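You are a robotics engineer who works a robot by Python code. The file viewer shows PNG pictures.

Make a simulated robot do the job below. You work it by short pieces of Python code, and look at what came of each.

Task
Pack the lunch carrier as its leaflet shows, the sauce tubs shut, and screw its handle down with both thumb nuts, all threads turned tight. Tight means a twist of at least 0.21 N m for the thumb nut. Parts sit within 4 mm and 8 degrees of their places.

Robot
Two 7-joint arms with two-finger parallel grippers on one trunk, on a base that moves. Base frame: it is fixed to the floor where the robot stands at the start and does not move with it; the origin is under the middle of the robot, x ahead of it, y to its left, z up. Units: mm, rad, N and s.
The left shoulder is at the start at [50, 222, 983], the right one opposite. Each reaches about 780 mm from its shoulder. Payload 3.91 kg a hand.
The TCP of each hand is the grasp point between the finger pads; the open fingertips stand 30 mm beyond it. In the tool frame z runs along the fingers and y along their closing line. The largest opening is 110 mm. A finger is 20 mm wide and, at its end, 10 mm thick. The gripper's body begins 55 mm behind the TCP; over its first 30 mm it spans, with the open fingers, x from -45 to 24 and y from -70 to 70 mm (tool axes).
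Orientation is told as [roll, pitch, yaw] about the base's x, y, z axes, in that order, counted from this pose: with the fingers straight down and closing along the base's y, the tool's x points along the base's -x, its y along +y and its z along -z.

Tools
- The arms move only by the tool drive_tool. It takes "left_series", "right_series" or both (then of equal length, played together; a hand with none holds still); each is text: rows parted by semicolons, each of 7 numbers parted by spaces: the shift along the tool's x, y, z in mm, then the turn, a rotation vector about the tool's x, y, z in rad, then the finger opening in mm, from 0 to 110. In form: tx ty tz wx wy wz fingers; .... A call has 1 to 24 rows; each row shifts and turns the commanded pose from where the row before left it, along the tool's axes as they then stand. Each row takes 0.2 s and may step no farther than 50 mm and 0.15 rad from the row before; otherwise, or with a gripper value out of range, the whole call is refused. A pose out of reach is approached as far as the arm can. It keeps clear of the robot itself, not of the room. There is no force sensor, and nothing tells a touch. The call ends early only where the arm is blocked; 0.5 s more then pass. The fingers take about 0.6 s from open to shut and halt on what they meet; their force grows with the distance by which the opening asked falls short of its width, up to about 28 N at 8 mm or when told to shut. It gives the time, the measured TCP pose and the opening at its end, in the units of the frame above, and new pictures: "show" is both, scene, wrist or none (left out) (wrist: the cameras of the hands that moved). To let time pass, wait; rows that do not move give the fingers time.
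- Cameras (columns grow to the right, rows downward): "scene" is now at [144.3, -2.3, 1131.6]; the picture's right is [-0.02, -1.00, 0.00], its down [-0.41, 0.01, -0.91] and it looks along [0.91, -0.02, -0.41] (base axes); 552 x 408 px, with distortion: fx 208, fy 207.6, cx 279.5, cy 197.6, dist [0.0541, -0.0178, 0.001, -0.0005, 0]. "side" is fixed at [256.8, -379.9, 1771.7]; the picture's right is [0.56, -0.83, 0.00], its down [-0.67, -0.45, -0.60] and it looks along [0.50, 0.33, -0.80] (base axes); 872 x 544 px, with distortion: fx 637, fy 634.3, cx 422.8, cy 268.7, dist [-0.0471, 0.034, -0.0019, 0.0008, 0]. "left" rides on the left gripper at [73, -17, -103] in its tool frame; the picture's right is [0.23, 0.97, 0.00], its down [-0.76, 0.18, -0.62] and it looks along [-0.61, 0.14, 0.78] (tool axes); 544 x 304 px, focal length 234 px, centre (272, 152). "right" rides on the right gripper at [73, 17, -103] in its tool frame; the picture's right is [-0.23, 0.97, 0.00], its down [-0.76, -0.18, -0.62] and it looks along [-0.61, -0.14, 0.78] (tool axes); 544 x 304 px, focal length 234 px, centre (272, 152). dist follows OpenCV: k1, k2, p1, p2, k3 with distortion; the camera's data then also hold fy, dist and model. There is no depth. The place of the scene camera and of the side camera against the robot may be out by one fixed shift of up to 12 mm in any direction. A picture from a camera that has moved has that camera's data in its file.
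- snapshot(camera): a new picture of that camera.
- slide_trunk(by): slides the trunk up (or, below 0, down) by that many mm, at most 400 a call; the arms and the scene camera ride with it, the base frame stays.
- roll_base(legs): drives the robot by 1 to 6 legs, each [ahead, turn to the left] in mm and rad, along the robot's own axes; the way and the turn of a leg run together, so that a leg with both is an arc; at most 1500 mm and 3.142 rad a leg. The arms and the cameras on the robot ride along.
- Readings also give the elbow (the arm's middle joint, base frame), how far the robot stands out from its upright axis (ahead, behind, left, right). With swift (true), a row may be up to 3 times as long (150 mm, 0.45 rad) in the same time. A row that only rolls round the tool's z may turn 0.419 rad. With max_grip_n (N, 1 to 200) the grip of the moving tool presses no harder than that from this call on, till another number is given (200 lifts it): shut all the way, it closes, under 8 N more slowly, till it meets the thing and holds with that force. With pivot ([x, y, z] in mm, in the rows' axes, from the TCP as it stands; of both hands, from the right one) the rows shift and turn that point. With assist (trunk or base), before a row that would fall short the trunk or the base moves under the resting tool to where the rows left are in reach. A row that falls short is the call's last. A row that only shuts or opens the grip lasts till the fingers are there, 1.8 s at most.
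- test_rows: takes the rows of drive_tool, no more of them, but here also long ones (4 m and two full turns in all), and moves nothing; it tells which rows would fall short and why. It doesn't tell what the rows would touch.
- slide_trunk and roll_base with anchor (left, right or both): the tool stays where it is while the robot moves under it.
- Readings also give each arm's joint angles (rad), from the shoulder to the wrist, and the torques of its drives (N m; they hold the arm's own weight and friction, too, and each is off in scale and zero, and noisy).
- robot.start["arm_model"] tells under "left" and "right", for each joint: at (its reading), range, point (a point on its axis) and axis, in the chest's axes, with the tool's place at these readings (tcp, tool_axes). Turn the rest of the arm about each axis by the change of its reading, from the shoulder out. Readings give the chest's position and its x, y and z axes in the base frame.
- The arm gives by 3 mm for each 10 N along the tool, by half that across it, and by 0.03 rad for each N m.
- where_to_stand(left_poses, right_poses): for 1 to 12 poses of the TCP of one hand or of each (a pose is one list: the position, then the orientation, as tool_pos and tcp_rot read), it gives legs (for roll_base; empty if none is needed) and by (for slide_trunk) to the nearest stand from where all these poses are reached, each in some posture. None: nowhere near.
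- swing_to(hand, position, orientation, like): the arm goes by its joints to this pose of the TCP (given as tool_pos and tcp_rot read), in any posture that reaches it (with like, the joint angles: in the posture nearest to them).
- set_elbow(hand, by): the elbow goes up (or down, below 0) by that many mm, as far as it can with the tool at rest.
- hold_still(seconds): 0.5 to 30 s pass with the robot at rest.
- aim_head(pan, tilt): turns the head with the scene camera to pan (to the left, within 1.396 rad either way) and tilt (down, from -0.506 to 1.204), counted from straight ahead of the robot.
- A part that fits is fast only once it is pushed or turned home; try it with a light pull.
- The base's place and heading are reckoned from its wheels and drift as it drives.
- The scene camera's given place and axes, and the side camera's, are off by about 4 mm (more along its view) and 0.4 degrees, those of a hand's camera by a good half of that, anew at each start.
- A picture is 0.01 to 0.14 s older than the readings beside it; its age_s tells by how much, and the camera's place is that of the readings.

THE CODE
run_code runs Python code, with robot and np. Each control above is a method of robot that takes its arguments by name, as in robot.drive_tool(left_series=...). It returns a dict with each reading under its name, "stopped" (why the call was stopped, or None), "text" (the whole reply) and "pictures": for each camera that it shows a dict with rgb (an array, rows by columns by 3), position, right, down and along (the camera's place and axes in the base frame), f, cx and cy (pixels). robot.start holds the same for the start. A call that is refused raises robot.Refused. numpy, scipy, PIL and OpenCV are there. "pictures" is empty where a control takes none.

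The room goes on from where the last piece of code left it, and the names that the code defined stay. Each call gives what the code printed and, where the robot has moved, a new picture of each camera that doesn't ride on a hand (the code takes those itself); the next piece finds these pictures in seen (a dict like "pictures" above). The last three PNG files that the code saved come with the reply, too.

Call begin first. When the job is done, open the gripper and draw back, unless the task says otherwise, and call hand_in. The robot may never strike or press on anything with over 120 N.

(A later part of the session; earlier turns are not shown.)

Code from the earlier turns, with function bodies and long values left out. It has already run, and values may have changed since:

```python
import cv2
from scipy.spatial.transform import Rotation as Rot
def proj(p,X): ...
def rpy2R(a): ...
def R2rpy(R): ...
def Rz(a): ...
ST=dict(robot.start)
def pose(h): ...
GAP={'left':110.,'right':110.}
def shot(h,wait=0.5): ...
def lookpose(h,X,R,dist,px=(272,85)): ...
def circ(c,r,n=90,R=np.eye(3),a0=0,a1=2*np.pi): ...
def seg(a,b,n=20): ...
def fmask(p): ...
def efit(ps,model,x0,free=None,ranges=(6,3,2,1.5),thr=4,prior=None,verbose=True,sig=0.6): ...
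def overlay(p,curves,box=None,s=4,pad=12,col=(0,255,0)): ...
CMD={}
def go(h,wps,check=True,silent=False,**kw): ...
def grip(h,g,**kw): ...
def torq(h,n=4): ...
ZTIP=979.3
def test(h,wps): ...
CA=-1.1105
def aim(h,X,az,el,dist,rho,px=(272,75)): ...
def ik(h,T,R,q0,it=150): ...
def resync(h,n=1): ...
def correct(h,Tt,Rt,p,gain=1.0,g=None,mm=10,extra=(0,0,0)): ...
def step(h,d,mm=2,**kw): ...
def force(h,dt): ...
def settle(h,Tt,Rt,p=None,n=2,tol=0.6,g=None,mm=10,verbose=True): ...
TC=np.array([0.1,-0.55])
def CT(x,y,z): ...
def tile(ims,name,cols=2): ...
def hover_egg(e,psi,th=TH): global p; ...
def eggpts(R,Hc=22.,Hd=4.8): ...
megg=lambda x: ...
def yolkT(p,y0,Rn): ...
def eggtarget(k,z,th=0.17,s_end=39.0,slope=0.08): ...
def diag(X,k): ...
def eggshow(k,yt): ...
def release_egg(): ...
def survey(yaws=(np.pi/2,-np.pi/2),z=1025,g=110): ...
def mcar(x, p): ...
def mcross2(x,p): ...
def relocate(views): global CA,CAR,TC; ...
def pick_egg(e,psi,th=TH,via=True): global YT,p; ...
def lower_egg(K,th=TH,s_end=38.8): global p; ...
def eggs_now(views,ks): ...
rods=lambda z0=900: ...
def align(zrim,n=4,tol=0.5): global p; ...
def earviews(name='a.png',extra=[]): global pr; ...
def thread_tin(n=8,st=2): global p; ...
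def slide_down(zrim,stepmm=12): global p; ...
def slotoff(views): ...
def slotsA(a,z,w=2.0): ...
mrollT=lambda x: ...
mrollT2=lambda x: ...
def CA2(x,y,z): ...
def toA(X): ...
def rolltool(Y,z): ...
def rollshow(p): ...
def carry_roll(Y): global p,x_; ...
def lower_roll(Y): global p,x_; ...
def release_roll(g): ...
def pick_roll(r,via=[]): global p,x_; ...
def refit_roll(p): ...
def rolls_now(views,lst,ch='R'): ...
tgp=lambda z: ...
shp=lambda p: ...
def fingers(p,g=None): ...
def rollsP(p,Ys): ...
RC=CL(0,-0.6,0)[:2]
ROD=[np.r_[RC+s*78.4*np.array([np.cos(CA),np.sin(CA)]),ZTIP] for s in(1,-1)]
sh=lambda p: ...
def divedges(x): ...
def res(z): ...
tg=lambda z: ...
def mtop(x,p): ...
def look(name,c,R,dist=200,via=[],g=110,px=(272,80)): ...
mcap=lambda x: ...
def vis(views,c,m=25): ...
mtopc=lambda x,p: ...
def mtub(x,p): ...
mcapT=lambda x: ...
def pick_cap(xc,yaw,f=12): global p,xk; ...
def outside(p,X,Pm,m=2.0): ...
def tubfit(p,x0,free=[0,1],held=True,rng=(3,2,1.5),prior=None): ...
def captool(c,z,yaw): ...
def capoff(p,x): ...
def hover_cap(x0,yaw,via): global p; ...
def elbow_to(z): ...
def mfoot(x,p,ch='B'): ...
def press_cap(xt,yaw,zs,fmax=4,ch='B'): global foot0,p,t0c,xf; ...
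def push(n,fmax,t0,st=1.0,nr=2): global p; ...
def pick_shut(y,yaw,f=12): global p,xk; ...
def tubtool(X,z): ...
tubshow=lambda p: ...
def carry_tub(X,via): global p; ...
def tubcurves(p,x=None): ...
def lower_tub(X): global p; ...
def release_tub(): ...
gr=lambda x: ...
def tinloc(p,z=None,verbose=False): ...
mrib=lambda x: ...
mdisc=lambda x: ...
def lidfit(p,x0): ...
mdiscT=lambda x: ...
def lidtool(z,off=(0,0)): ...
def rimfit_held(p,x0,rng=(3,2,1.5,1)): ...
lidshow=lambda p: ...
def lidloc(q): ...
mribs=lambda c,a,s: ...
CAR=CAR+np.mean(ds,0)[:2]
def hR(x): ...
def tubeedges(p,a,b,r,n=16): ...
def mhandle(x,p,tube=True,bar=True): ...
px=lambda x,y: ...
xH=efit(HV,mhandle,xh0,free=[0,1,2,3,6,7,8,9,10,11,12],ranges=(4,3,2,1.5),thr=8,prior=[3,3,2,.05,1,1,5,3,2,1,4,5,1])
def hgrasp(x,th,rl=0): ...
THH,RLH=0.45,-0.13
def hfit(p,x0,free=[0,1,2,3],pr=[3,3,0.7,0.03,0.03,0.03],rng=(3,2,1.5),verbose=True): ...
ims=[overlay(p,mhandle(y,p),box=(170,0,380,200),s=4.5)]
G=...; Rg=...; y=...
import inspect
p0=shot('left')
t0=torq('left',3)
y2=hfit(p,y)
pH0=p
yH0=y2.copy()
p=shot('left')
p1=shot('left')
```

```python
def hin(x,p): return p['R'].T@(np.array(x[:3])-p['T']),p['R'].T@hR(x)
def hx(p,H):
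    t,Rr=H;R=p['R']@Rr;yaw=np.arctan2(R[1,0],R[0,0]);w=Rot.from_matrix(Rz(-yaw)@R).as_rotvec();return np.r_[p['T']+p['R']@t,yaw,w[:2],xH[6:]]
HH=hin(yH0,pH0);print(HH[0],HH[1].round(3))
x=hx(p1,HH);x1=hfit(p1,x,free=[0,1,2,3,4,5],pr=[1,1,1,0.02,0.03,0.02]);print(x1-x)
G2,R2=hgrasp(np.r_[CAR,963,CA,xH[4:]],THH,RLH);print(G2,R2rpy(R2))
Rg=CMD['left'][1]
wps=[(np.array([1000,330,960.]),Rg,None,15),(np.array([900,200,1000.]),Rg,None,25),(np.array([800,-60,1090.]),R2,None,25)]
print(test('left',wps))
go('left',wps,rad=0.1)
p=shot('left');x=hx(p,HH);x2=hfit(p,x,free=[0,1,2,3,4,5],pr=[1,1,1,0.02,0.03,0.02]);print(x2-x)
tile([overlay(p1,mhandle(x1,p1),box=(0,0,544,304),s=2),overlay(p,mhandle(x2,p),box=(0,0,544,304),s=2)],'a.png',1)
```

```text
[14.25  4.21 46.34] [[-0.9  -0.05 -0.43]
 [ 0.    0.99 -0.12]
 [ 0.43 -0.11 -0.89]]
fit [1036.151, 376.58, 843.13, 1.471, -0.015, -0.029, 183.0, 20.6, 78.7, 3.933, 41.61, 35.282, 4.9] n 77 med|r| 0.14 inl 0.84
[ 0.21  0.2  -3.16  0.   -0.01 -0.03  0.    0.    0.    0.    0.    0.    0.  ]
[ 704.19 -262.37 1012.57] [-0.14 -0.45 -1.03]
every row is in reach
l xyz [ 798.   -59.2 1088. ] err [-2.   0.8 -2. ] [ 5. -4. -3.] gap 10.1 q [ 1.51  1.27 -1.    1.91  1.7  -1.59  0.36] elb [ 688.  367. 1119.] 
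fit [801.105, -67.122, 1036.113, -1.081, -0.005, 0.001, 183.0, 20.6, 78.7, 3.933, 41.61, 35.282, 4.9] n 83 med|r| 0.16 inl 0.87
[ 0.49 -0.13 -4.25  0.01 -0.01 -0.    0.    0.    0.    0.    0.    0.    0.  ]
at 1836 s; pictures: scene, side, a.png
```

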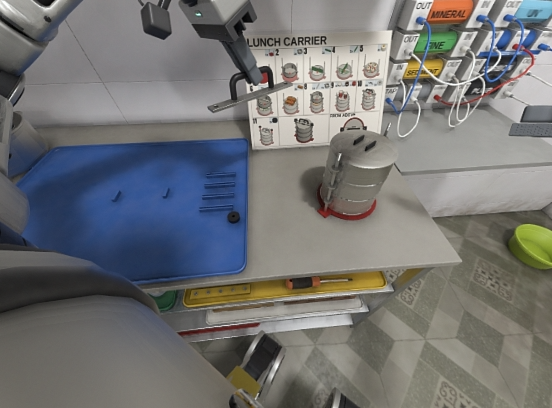

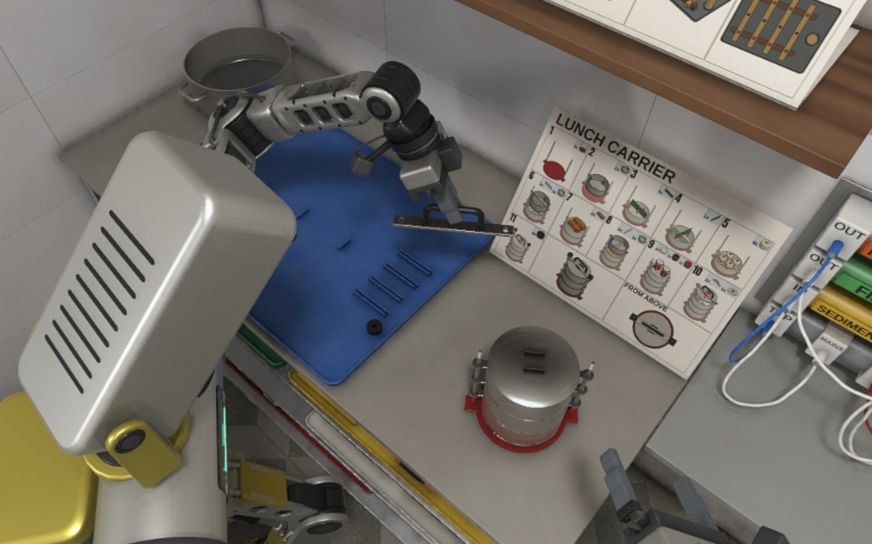

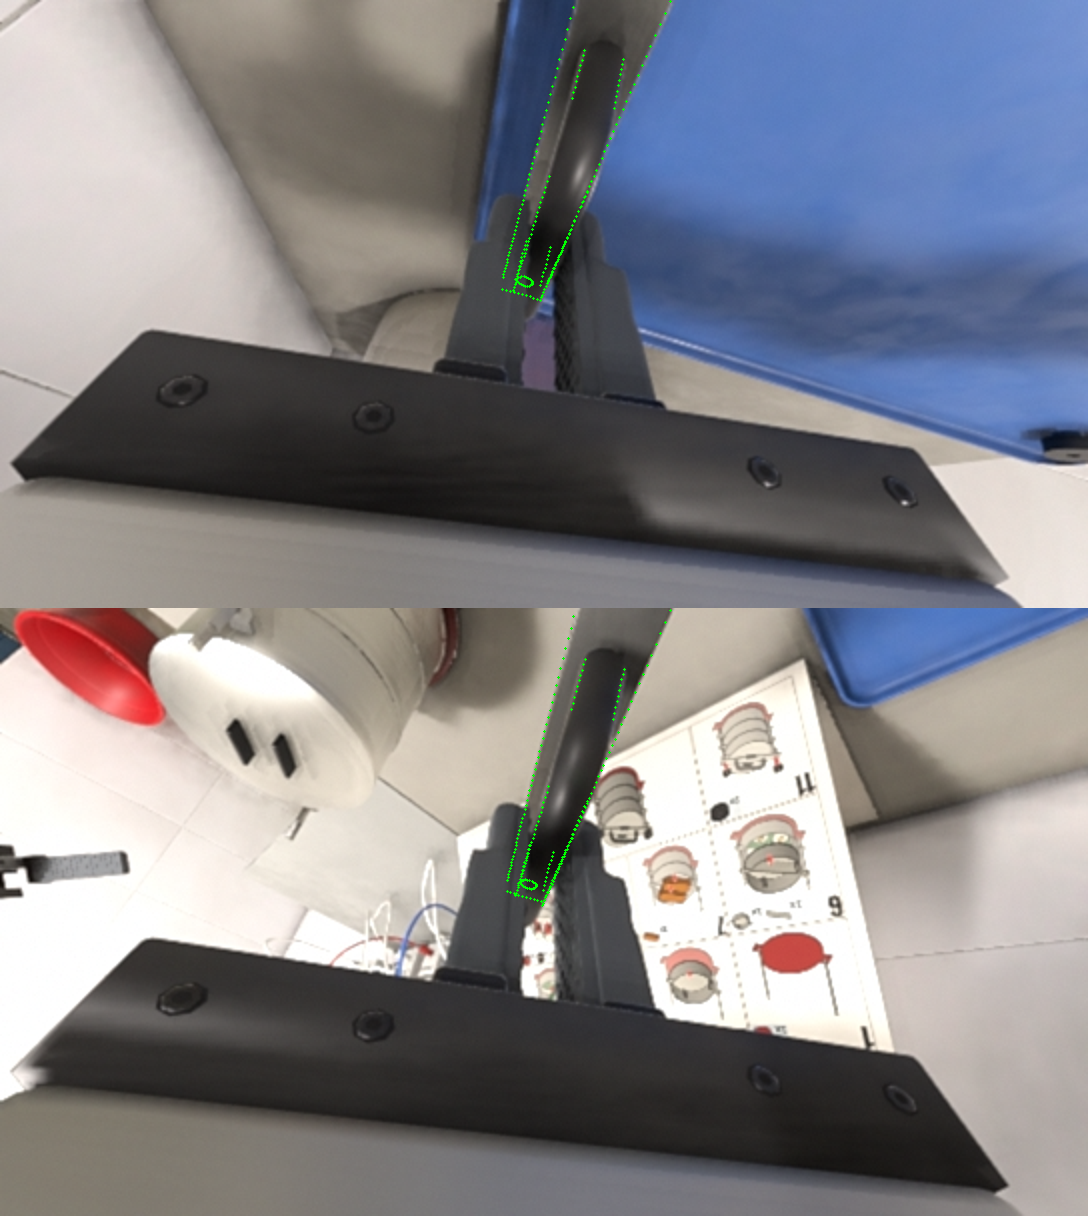

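```python
def htarget(z,d=(0,0),yaw=0,H=None):
    t,Rr=H or HH;R=Rz(CA+yaw)@Rr.T;return CT(d[0],d[1],z)-R@t,R
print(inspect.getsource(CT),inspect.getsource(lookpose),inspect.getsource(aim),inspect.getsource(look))
Tt,Rt=htarget(1020)
go('left',[(Tt+[0,0,20],Rt,None,20),(Tt,Rt,None,8)])
p=settle('left',Tt,Rt)
q=shot('right',0)
x=hx(p,HH)
tile([overlay(p,mhandle(x,p),box=(0,0,544,304),s=2),overlay(q,mhandle(x,q),box=(0,0,544,304),s=2)],'a.png',1)
print(pose('right'),ST['right_joint angles'],ROD,RC)
```

```text
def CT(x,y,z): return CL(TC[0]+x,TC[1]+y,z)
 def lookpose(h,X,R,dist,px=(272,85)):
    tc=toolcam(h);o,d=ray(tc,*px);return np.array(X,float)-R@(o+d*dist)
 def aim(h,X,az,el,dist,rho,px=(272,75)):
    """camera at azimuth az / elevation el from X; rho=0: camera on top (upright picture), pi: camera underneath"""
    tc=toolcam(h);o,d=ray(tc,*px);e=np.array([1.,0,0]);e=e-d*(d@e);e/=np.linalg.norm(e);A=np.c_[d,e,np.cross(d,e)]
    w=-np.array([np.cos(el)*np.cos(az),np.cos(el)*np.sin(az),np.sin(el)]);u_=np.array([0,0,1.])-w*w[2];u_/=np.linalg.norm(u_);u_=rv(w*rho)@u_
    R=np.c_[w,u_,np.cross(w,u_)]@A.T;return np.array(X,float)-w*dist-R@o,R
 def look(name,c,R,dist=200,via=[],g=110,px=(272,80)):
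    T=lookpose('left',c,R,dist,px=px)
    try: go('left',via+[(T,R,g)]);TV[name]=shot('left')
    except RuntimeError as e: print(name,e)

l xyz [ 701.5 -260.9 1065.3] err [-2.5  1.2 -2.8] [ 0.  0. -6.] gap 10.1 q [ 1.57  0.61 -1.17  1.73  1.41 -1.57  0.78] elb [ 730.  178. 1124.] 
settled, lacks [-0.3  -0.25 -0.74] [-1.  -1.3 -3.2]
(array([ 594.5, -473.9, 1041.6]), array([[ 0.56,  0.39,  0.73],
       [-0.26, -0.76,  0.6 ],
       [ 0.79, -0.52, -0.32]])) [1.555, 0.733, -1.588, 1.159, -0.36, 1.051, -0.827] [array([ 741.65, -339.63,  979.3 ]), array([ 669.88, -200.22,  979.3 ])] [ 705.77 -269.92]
at 1842 s; pictures: scene, side, a.png
```

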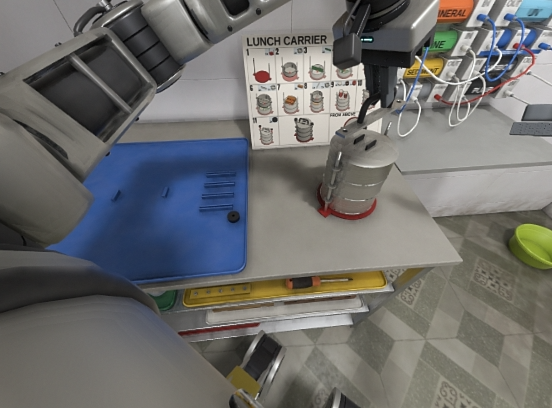

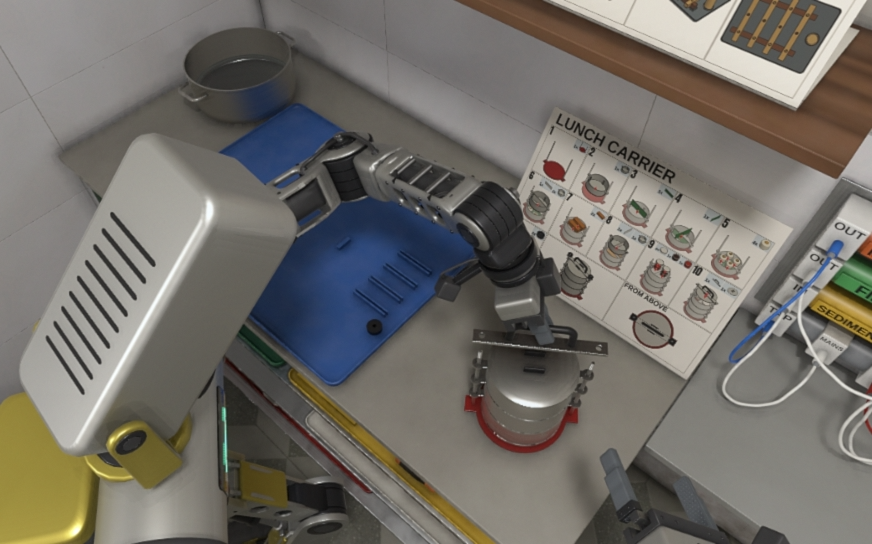

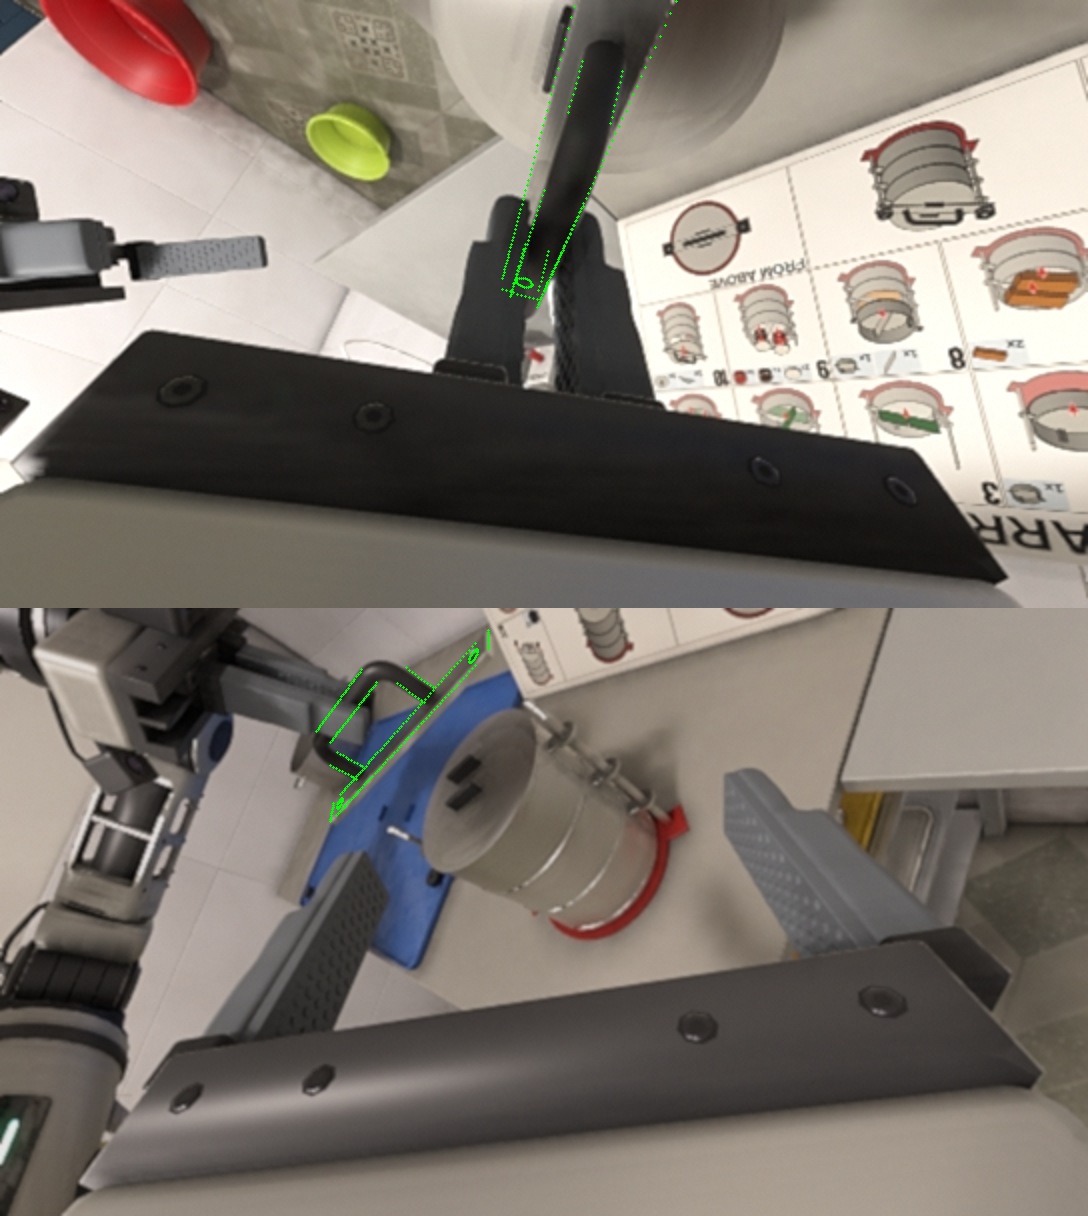

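```python
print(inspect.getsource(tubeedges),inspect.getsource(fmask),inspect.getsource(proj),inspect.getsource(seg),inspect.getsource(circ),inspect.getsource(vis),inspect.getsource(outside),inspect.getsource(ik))
print(TC,CAR,CA)
def mbar(x,p,th=3.0):
    R=hR(x);P=lambda *v:np.array(x[:3])+R@v;L,W=x[6]/2,x[7]/2;o=[];c=R.T@(np.array(p['position'])-x[:3])
    cs=[(-L,-W),(L,-W),(L,W),(-L,W)];ns=[(0,-1),(1,0),(0,1),(-1,0)]
    for i in range(4):
        a,b=np.array(cs[i]),np.array(cs[(i+1)%4]);side=(c[:2]-a)@ns[i]>0
        a,b=a+(b-a)*0.05,b-(b-a)*0.05;n=70 if i%2==0 else 12
        if c[2]>0 or side: o.append((*seg(P(*a,0),P(*b,0),n),'gray',0))
        else: o.append((np.zeros((0,3)),np.zeros((0,3)),'gray',0))
        if side or c[2]<-th: o.append((*seg(P(*a,-th),P(*b,-th),n),'gray',0))
        else: o.append((np.zeros((0,3)),np.zeros((0,3)),'gray',0))
    return o
def mrod(r,p,z0=958,z1=977.5,rad=3.0):
    return [(*e,'gray',0) for e in tubeedges(p,np.r_[r[:2],z0],np.r_[r[:2],z1],rad,16)]
rods=[CT(s*78.4,0,ZTIP) for s in(1,-1)]
cur=mbar(x,q)+mhandle(x,q,bar=False)+mrod(rods[0],q)+mrod(rods[1],q)
tile([overlay(q,[],box=(140,0,300,140),s=6),overlay(q,cur,box=(140,0,300,140),s=6)],'a.png',2)
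```

```text
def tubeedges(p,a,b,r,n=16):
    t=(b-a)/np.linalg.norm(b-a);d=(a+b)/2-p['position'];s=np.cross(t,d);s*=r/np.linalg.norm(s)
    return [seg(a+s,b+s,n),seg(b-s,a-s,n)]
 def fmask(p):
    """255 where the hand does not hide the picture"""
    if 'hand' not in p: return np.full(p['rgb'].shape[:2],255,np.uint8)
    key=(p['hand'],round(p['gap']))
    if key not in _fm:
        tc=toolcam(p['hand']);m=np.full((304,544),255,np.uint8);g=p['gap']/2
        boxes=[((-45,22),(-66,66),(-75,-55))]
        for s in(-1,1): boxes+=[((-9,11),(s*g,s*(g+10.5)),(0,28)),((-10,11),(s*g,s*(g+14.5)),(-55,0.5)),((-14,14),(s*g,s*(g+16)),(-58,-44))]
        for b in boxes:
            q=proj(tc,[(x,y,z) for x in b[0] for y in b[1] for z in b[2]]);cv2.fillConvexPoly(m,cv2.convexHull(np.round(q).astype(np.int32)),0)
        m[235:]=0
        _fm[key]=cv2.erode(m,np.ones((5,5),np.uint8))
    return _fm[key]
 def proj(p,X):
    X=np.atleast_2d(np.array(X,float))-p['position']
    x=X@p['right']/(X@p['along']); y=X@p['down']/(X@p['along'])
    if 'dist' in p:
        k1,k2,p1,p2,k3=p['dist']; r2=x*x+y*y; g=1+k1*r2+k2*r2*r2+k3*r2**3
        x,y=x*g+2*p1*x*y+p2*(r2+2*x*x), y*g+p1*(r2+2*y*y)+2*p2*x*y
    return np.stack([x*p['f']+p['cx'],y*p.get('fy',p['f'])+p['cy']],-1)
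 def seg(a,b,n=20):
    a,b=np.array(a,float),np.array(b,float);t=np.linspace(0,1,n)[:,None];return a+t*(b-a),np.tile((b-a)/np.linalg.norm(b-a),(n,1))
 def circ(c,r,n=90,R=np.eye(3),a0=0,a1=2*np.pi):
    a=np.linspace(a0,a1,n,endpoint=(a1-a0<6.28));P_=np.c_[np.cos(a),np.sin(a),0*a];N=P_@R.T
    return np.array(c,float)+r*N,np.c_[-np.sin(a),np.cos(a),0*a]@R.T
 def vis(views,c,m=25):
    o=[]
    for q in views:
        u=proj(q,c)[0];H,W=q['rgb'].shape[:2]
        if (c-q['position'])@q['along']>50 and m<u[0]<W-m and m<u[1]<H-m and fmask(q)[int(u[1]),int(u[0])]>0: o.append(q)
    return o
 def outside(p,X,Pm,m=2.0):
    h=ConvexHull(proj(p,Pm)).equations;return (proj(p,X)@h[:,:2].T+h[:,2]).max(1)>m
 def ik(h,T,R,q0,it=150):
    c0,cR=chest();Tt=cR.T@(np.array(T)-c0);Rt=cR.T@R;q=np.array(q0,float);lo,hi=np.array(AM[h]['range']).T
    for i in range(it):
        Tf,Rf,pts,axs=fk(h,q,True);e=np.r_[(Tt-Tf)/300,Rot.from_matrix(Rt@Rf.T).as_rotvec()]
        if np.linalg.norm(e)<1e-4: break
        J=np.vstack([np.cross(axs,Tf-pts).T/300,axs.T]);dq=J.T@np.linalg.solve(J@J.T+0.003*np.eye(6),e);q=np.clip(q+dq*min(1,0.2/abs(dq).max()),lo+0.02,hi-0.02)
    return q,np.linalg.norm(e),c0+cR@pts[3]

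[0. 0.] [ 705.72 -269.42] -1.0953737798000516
at 1842 s; pictures: a.png
```

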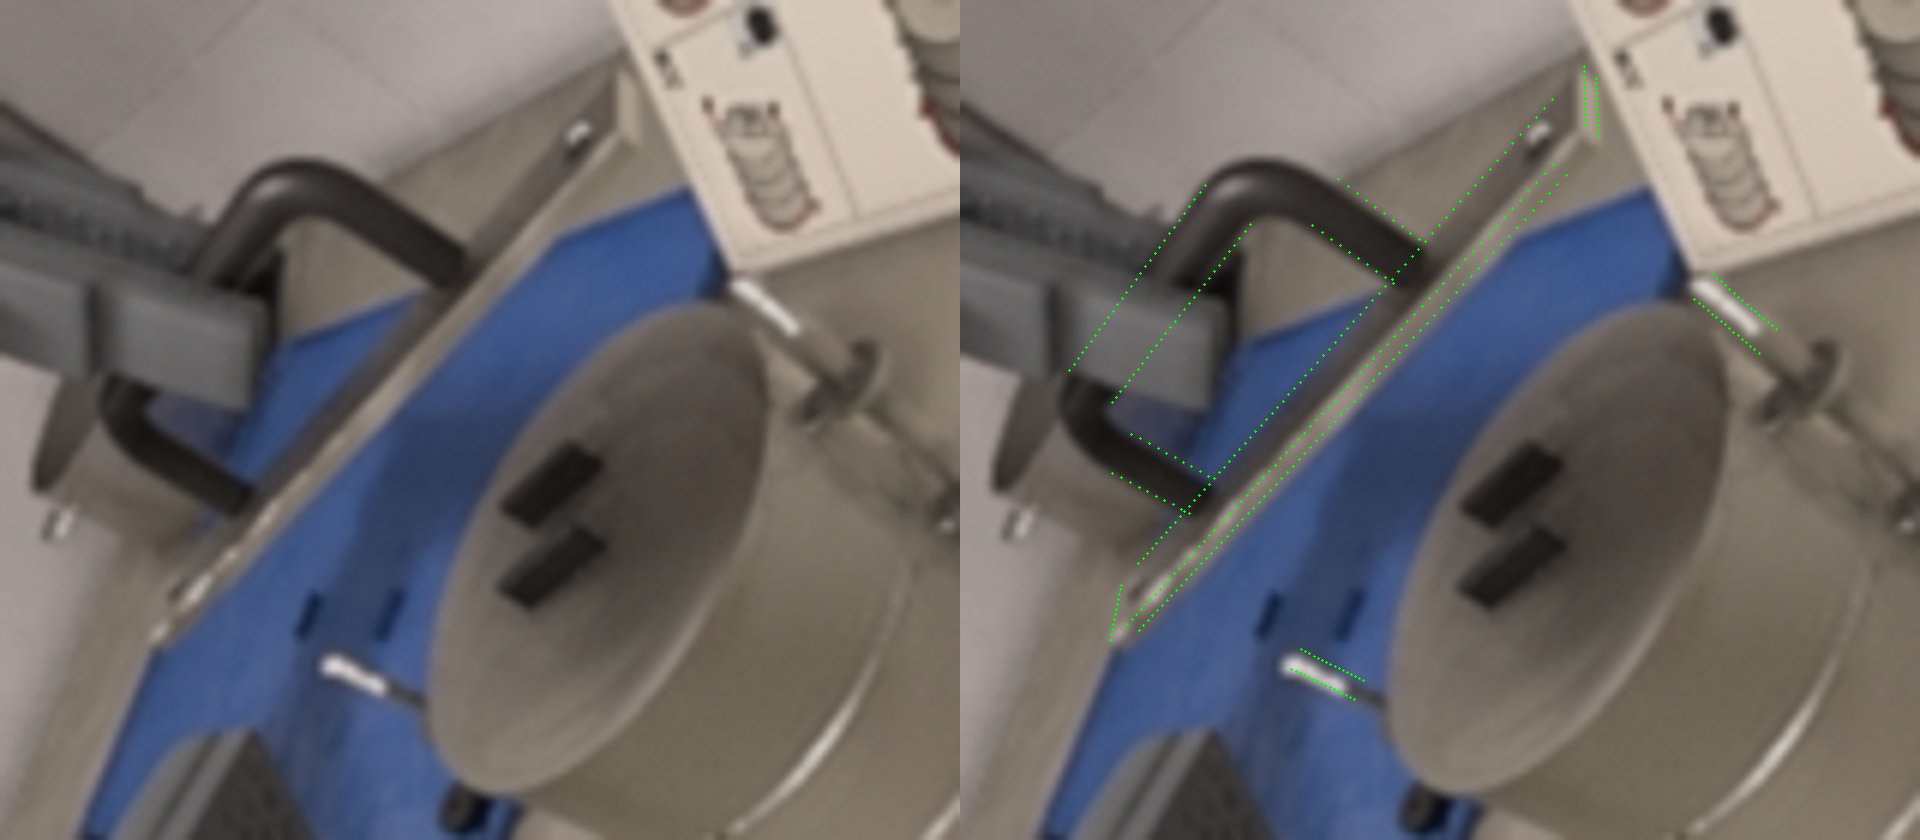

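```python
Tt,Rt=htarget(989)
go('left',[(CMD['left'][0]+[0,0,-31],None,None,5)])
p=settle('left',Tt,Rt)
def gpts(g,h='right'):
    P=[]
    def box(xr,yr,zr,n=4): return [(a,b,c) for a in np.linspace(*xr,n) for b in np.linspace(*yr,n) for c in np.linspace(*zr,n)]
    for s in(1,-1): P+=box((-10,10),(s*g/2,s*(g/2+14.5)),(-55,30))
    P+=box((-45,25),(-70,70),(-130,-55),6)
    P+=box((55,100),(-2,38) if h=='right' else (-38,2),(-135,-90))
    P+=box((-45,45),(-45,45),(-260,-130),5)
    return np.array(P)
from scipy.spatial import cKDTree
def clear(T,R,g,left=True):
    P=gpts(g)@R.T+T;c=(P-np.r_[CAR,0])@Rz(CA)
    d1=np.hypot(np.maximum(0,np.hypot(c[:,0],c[:,1])-68),np.maximum(0,c[:,2]-968)).min()
    d2=np.linalg.norm(np.maximum(0,np.c_[abs(c[:,0])-95,abs(c[:,1])-14,c[:,2]-1030]),axis=1).min()
    d3=cKDTree(gpts(GAP['left'],'left')@CMD['left'][1].T+CMD['left'][0]).query(P)[0].min() if left else 999
    return round(min(d1,d2)),round(d3),round(P[:,2].min())
resync('right')
for nm,X,az,el,dist,px in [('f1',CT(78,0,982),-0.7,0.35,165,(272,35)),('f2',CT(78,0,982),-1.57,0.35,175,(272,35)),('f3',CT(78,0,982),-0.9,0.9,165,(272,35)),('n1',CT(-78,0,982),-1.57,0.35,175,(272,35)),('n2',CT(-78,0,982),-2.2,0.3,175,(272,35)),('m',CT(0,0,982),-1.57,0.35,215,(272,35))]:
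    T,R=aim('right',X,CA+az,el,dist,0,px);print(nm,T.round(),clear(T,R,110),test('right',[(T,R,110)])[:150])
```

```text
l xyz [ 704.4 -261.3 1038.7] err [-1.1  0.9 -1. ] [ 8. -2.  4.] gap 10.1 q [ 1.51  0.63 -1.19  1.76  1.36 -1.52  0.79] elb [ 732.  185. 1106.] 
settled, lacks [-0.11  0.52 -0.28] [ 1.4 -0.6  3.4]
f1 [ 714. -401.  953.] (26, 94, 916) right hand would fall short: row 1 (row 1: the arm is stretched; short by 77.0 mm and 0.436 rad; no clear posture reaches the last pose from here; it 
f2 [ 668. -362.  956.] (0, 55, 919) every row is in reach
f3 [ 700. -399.  992.] (24, 79, 963) right hand would fall short: row 1 (row 1: the arm is stretched; short by 12.0 mm and 0.087 rad; no clear posture reaches the last pose from here; it 
n1 [ 597. -223.  956.] (0, 60, 919) every row is in reach
n2 [ 599. -176.  952.] (25, 94, 913) every row is in reach
m [ 599. -310.  970.] (28, 86, 933) every row is in reach
at 1846 s; pictures: scene, side
```

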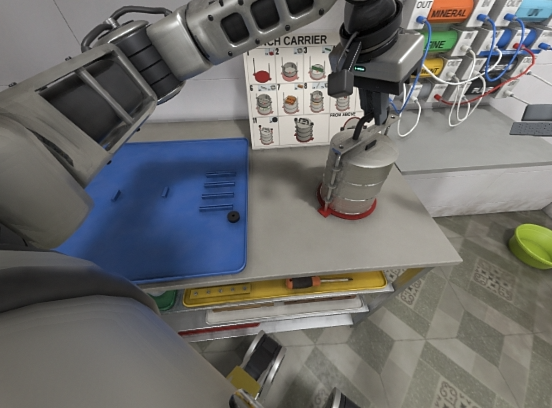

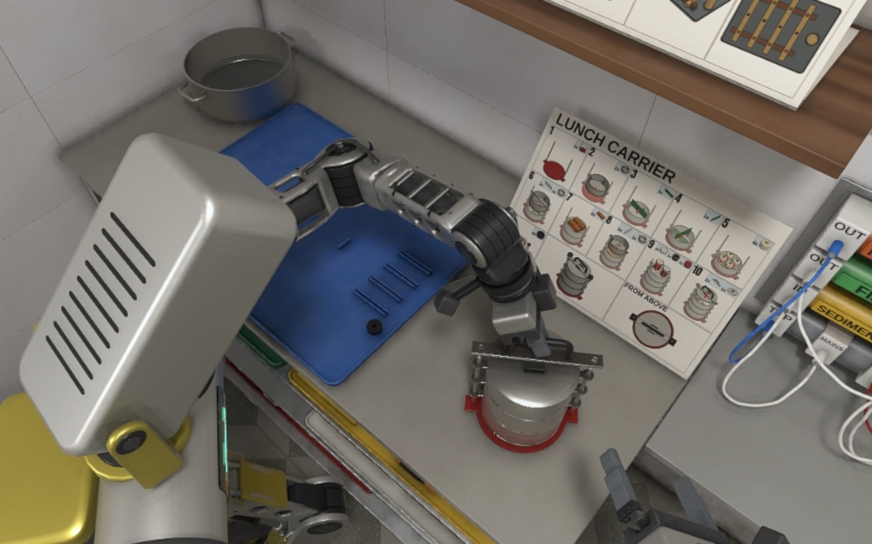

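```python
cands={}
for nm,X,az,el in [('f1',CT(78,0,982),-1.05,0.5),('f1b',CT(78,0,982),-0.9,0.6),('f2',CT(78,0,982),-1.57,0.4),('f3',CT(78,0,982),-1.3,0.9),('n1',CT(-78,0,982),-1.57,0.4),('n2',CT(-78,0,982),-2.3,0.3),('n3',CT(-78,0,982),-2.6,0.2),('m',CT(0,0,982),-1.57,0.35)]:
    for dist in range(160,260,5):
        T,R=aim('right',X,CA+az,el,dist,0,(272,40))
        c=clear(T,R,0)
        if min(c[:2])>=30: break
    cands[nm]=(T,R);print(nm,dist,T.round(),c,test('right',[(T,R,0)])[:130])
```

```text
f1 180 [ 687. -400.  971.] (30, 89, 942) every row is in reach
f1b 180 [ 696. -408.  980.] (30, 93, 957) right hand would fall short: row 1 (row 1: the arm is stretched; short by 27.0 mm and 0.157 rad; no clear posture reaches the last
f2 215 [ 636. -379.  977.] (30, 84, 942) every row is in reach
f3 185 [ 672. -385. 1008.] (33, 70, 981) every row is in reach
n1 195 [ 581. -232.  969.] (30, 94, 934) every row is in reach
n2 185 [ 593. -167.  957.] (30, 104, 916) every row is in reach
n3 190 [ 605. -145.  950.] (33, 117, 899) every row is in reach
m 235 [ 584. -318.  978.] (34, 88, 940) every row is in reach
at 1846 s; pictures: scene, side
```

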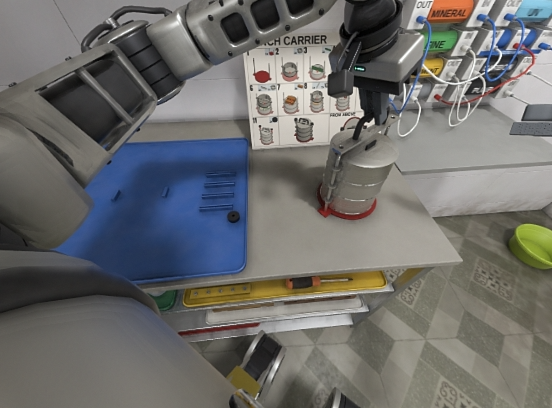

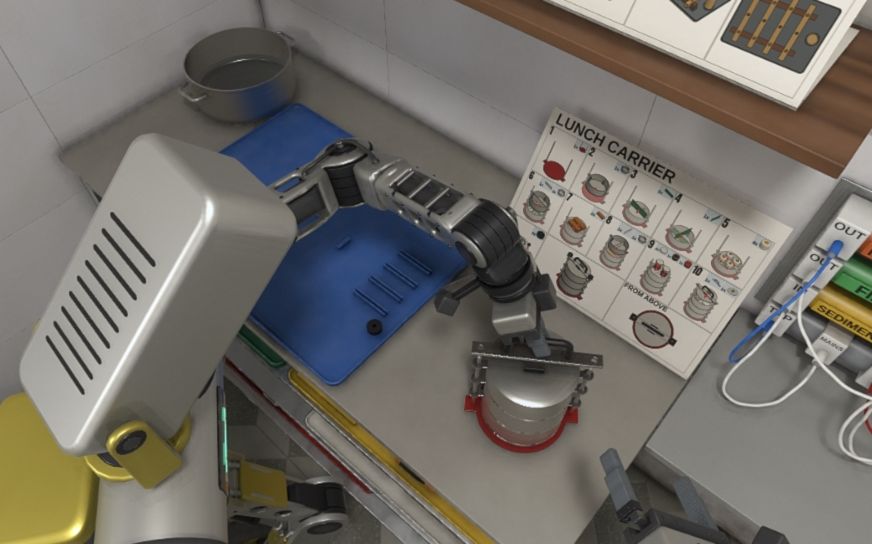

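```python
from scipy.spatial.transform import Slerp
def rpath(wps,g=0,minc=25):
    T0,R0=CMD['right'];worst=(999,999,999)
    for T,R in wps:
        sl=Slerp([0,1],Rot.from_matrix([R0,R]))
        for s in np.linspace(0,1,12): worst=np.minimum(worst,clear(T0+(T-T0)*s,sl(s).as_matrix(),g))
        T0,R0=T,R
    print('clearance',worst)
    if min(worst[:2])<minc or worst[2]<830: raise RuntimeError('too near')
    return go('right',[(T,R,g,20) for T,R in wps])
def back(TR,d=40): return TR[0]-TR[1][:,2]*d,TR[1]
grip('right',0)
RV={}
rpath([back(cands['f1']),cands['f1']]);RV['f1']=shot('right');RV['f1']['L']=pose('left')
rpath([back(cands['f1'],25),back(cands['m'],25),cands['m']]);RV['m']=shot('right');RV['m']['L']=pose('left')
p=shot('left',0);x=hx(p,HH);print(p['T']-Tt)
ims=[]
for k in('f1','m'):
    q=RV[k];cur=mbar(x,q)+mhandle(x,q,bar=False)+mrod(rods[0],q)+mrod(rods[1],q);ims+=[overlay(q,[],box=(130,0,410,110),s=3.5),overlay(q,cur,box=(130,0,410,110),s=3.5)]
tile(ims,'a.png',2)
```

```text
gap 0.0 
clearance [ 30  89 942]
r xyz [ 688.5 -399.1  971.7] err [1.9 1.2 0.3] [ 7. -5. -4.] gap 0.0 q [ 1.37  0.22 -1.43  0.56 -0.44  1.34 -1.64] elb [ 382. -364. 1058.] 
clearance [ 30  88 940]
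r xyz [ 585.5 -316.9  976.4] err [ 1.6  1.2 -1.8] [ 0.  2. -6.] gap 0.0 q [ 1.18  0.88 -1.5   1.96 -0.46  0.1  -1.45] elb [ 197. -444. 1042.] 
[ 0.11 -0.52  0.22]
at 1853 s; pictures: scene, side, a.png
```

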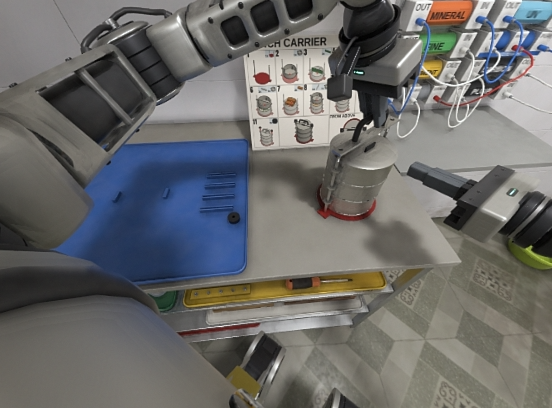

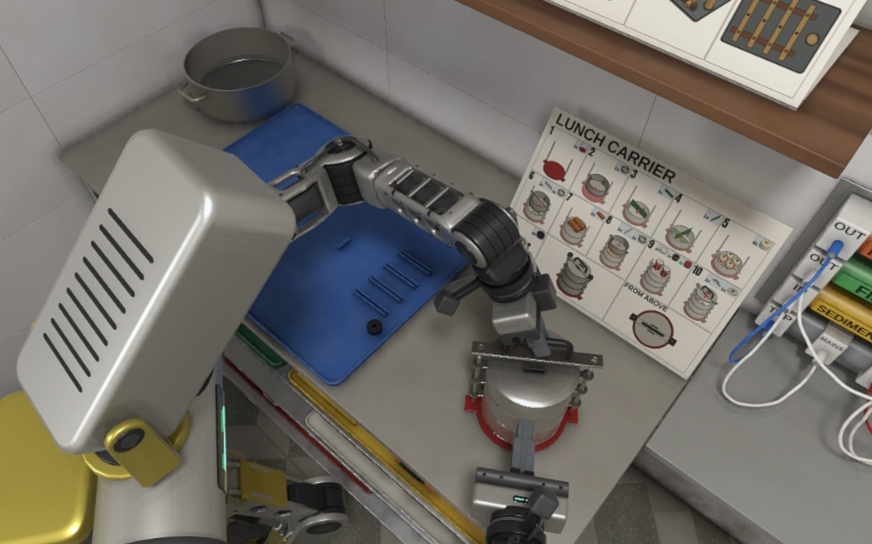

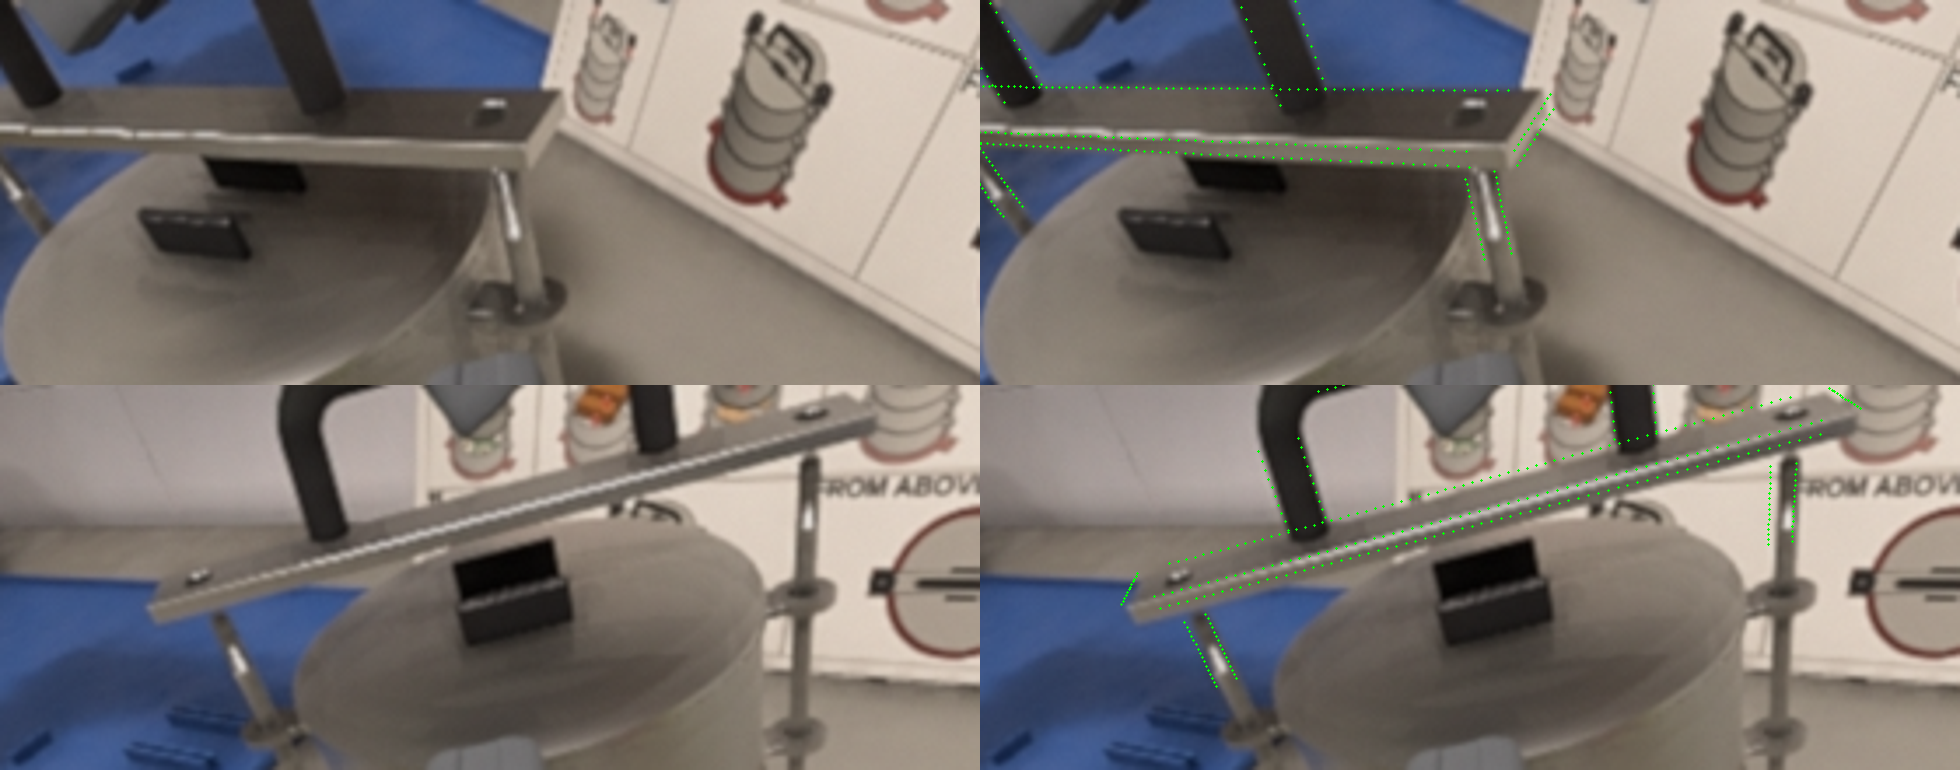

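```python
rpath([back(cands['m'],25),back(cands['n2'],25),cands['n2']]);RV['n2']=shot('right');RV['n2']['L']=pose('left')
rpath([back(cands['n2'],15),back(cands['n3'],15),cands['n3']]);RV['n3']=shot('right');RV['n3']['L']=pose('left')
p=shot('left',0);x=hx(p,HH);print(p['T']-Tt)
ims=[]
for k in('n2','n3'):
    q=RV[k];cur=mbar(x,q,5)+mhandle(x,q,bar=False)+mrod(rods[0],q)+mrod(rods[1],q);ims+=[overlay(q,[],box=(200,0,400,110),s=4.8),overlay(q,cur,box=(200,0,400,110),s=4.8)]
tile(ims,'a.png',2)
```

```text
clearance [ 30  88 916]
r xyz [ 594.6 -166.9  956.8] err [ 1.3  0.3 -0.1] [ 2. -0. -1.] gap 0.0 q [ 0.92  0.2  -1.68  2.17 -0.58 -1.51 -1.74] elb [ 342. -326.  937.] 
clearance [ 30 104 899]
r xyz [ 607.8 -143.5  950.2] err [3.  1.5 0.4] [ 1. -4. -4.] gap 0.0 q [ 0.72 -0.06 -1.65  1.89 -0.88 -1.73 -1.81] elb [ 355. -242.  894.] 
[ 0.31 -0.22  0.17]
at 1859 s; pictures: scene, side, a.png
```

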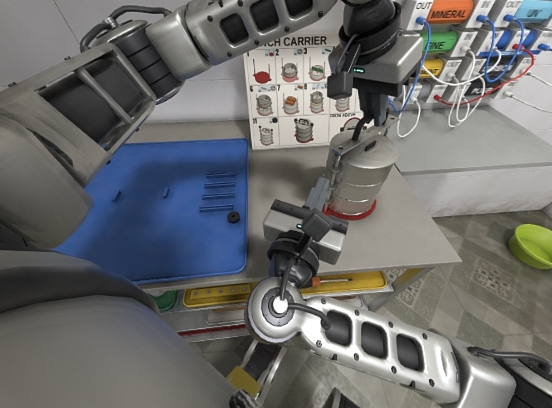

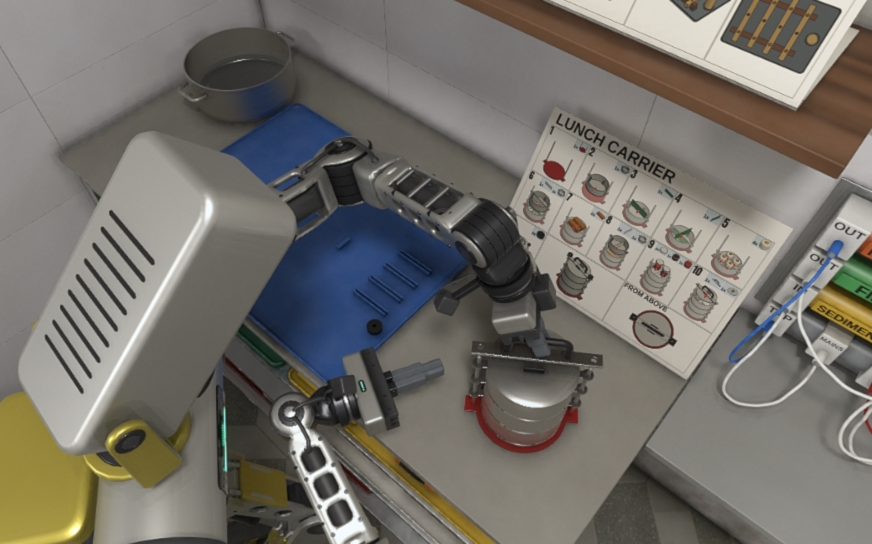

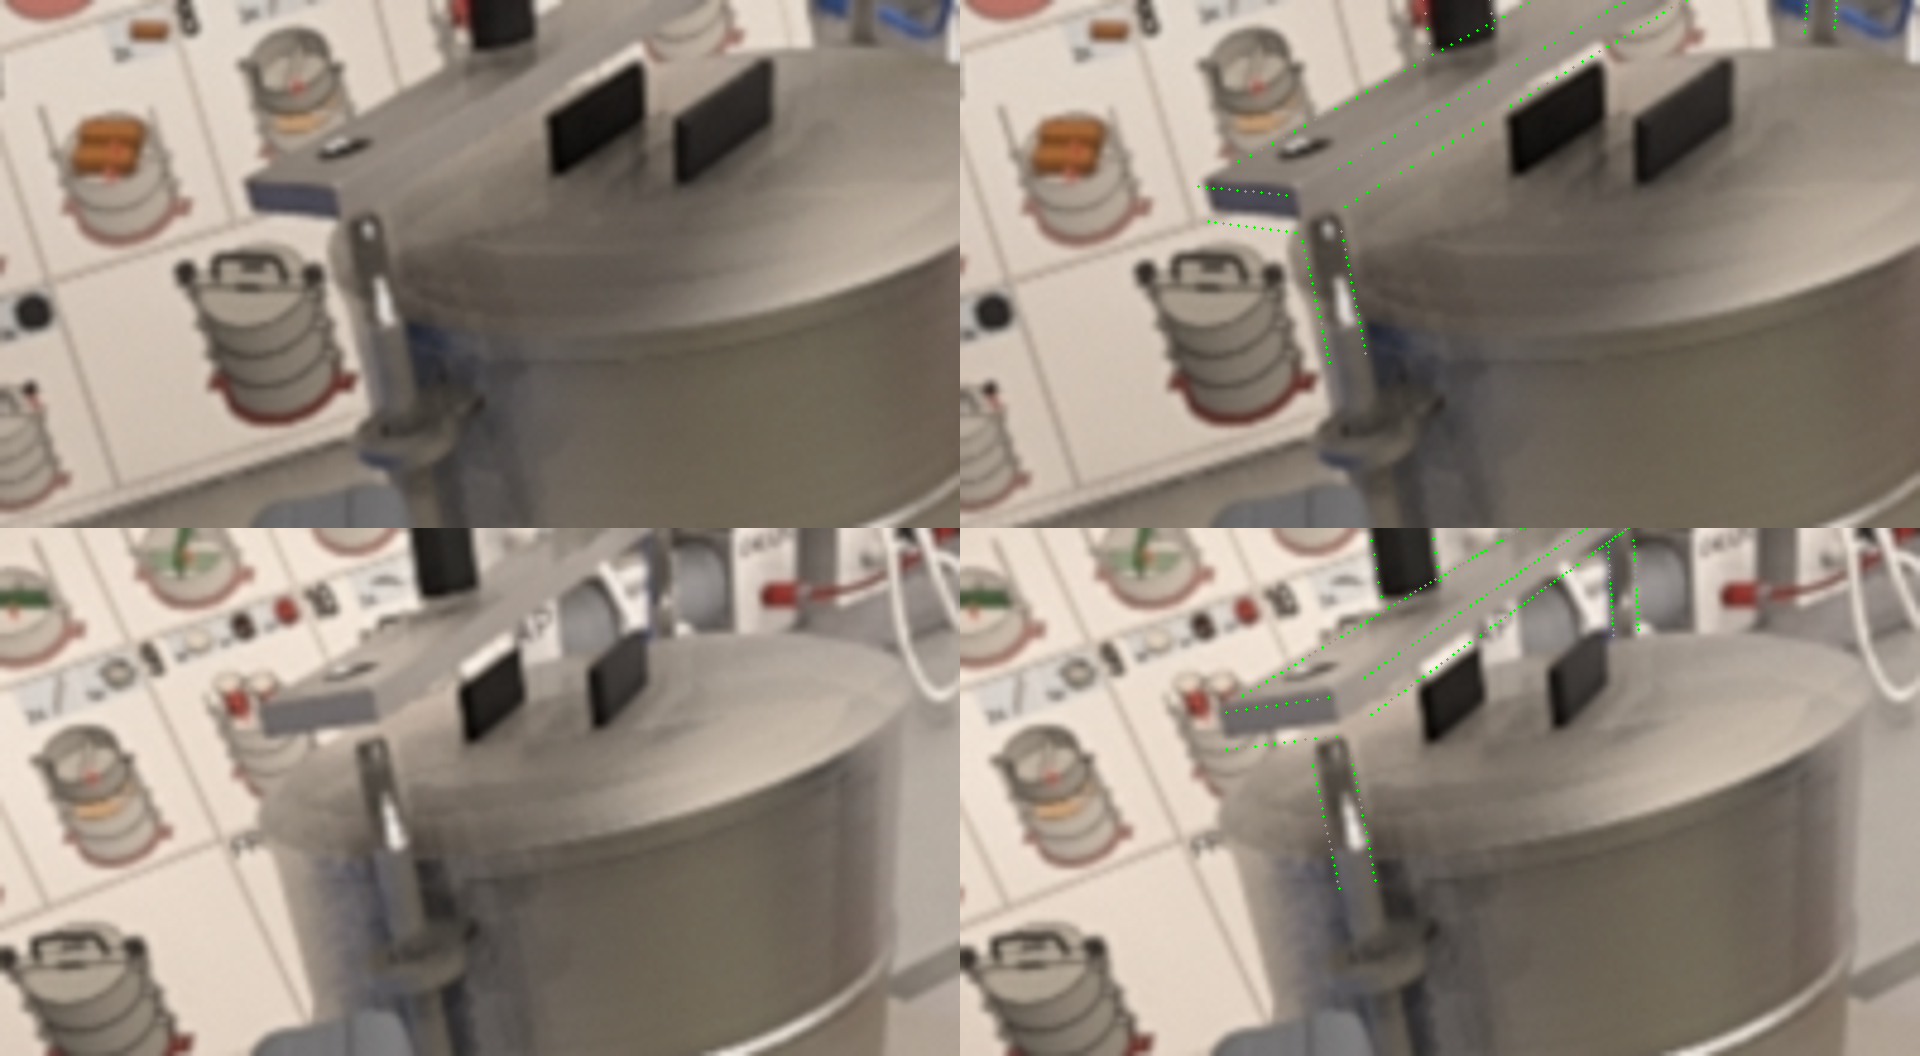

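```python
def jfit(views,x,th=4.0,rng=(3,2,1.5,1.2),verbose=True,rr=None,z1=977,free_th=True):
    for i,q in enumerate(views): q['iv']=i
    rr=rr or rods
    # z: handle 0..5, th 6, L 7, W 8, rod0 9,10, rod1 11,12, rod radius 13, offsets
    z0=np.r_[x[:6],th,x[6],x[7],rr[0][:2],rr[1][:2],2.9,np.zeros(3*len(views))]
    pr=np.r_[[3,3,2,0.03,0.05,0.03],1 if free_th else 0.05,1,0.5,[0.7]*4,0.3,[1.5]*(3*len(views))]
    def model(z,q):
        o=z[14+3*q['iv']:17+3*q['iv']];xx=np.r_[z[:3]+o,z[3:6],z[7],z[8],xH[8:]]
        m=mbar(xx,q,z[6]);R=hR(xx);P=lambda *v:xx[:3]+R@v
        for s in(1,-1): m+=[(*e,'gray',0) for e in tubeedges(q,P(s*xx[10],0,4),P(s*xx[10],0,xx[11]-13),xx[12],14)]
        for r in(z[9:11],z[11:13]): m+=mrod(r+o[:2],q,952+o[2],z1+o[2],z[13])
        return m
    z=efit(views,model,z0,ranges=rng,thr=5,prior=pr,verbose=False)
    xx=np.r_[z[:6],z[7],z[8],xH[8:]];R=hR(xx)
    d=[Rz(-CA)@(xx[:3]+R@[s*78.5,0,-z[6]]-np.r_[r,ZTIP]) for s,r in((1,z[9:11]),(-1,z[11:13]))]
    if verbose:
        print('handle',xx[:6].round(3).tolist(),'th,L,W',z[6:9].round(2),'rod dist %.2f r %.2f'%(np.linalg.norm(z[9:11]-z[11:13]),z[13]))
        print('hole-rod far',d[0].round(2),'near',d[1].round(2),'offs',z[14:].round(1))
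    return z,model,d
views=[RV[k] for k in('f1','m','n2','n3')]
z,model,d=jfit(views,x)
tile([overlay(q,model(z,q),box=(130,0,410,110),s=3.5) for q in views],'a.png',2)
for sub in [views[:2]+views[3:],views[:3],views[1:]]: jfit(sub,x)
```

```text
handle [706.043, -269.577, 990.069, -1.098, -0.04, -0.002] th,L,W [  4.93 181.96  19.84] rod dist 158.72 r 2.75
hole-rod far [-1.59 -1.92  6.03] near [0.12 0.23 5.65] offs [-0.7  0.7 -0.1  0.6 -0.2 -1.8  0.1 -0.6  0.1  0.2 -0.4  0.3]
handle [706.393, -269.198, 988.85, -1.094, -0.009, -0.001] th,L,W [  4.   183.31  21.25] rod dist 158.35 r 2.82
hole-rod far [-1.33 -0.92  5.59] near [0.01 0.61 5.5 ] offs [-0.5  1.9 -0.2  0.2 -0.7 -1.2 -0.  -0.3  1.1]
handle [705.364, -269.51, 990.383, -1.103, -0.057, -0.005] th,L,W [  5.22 182.27  19.93] rod dist 157.90 r 2.72
hole-rod far [-1.08 -0.83  6.26] near [-0.18  0.02  5.49] offs [-0.4  0.   0.1  1.4 -0.2 -2.   0.2 -0.6  0.1]
handle [706.605, -269.463, 989.898, -1.089, -0.02, -0.0] th,L,W [  4.45 182.79  20.22] rod dist 158.72 r 2.79
hole-rod far [-1.48 -0.64  6.18] near [0.23 0.2  6.11] offs [ 0.4 -0.3 -2.1  0.1 -0.6  0.  -0.1 -0.1  0.3]
at 1859 s; pictures: a.png
```

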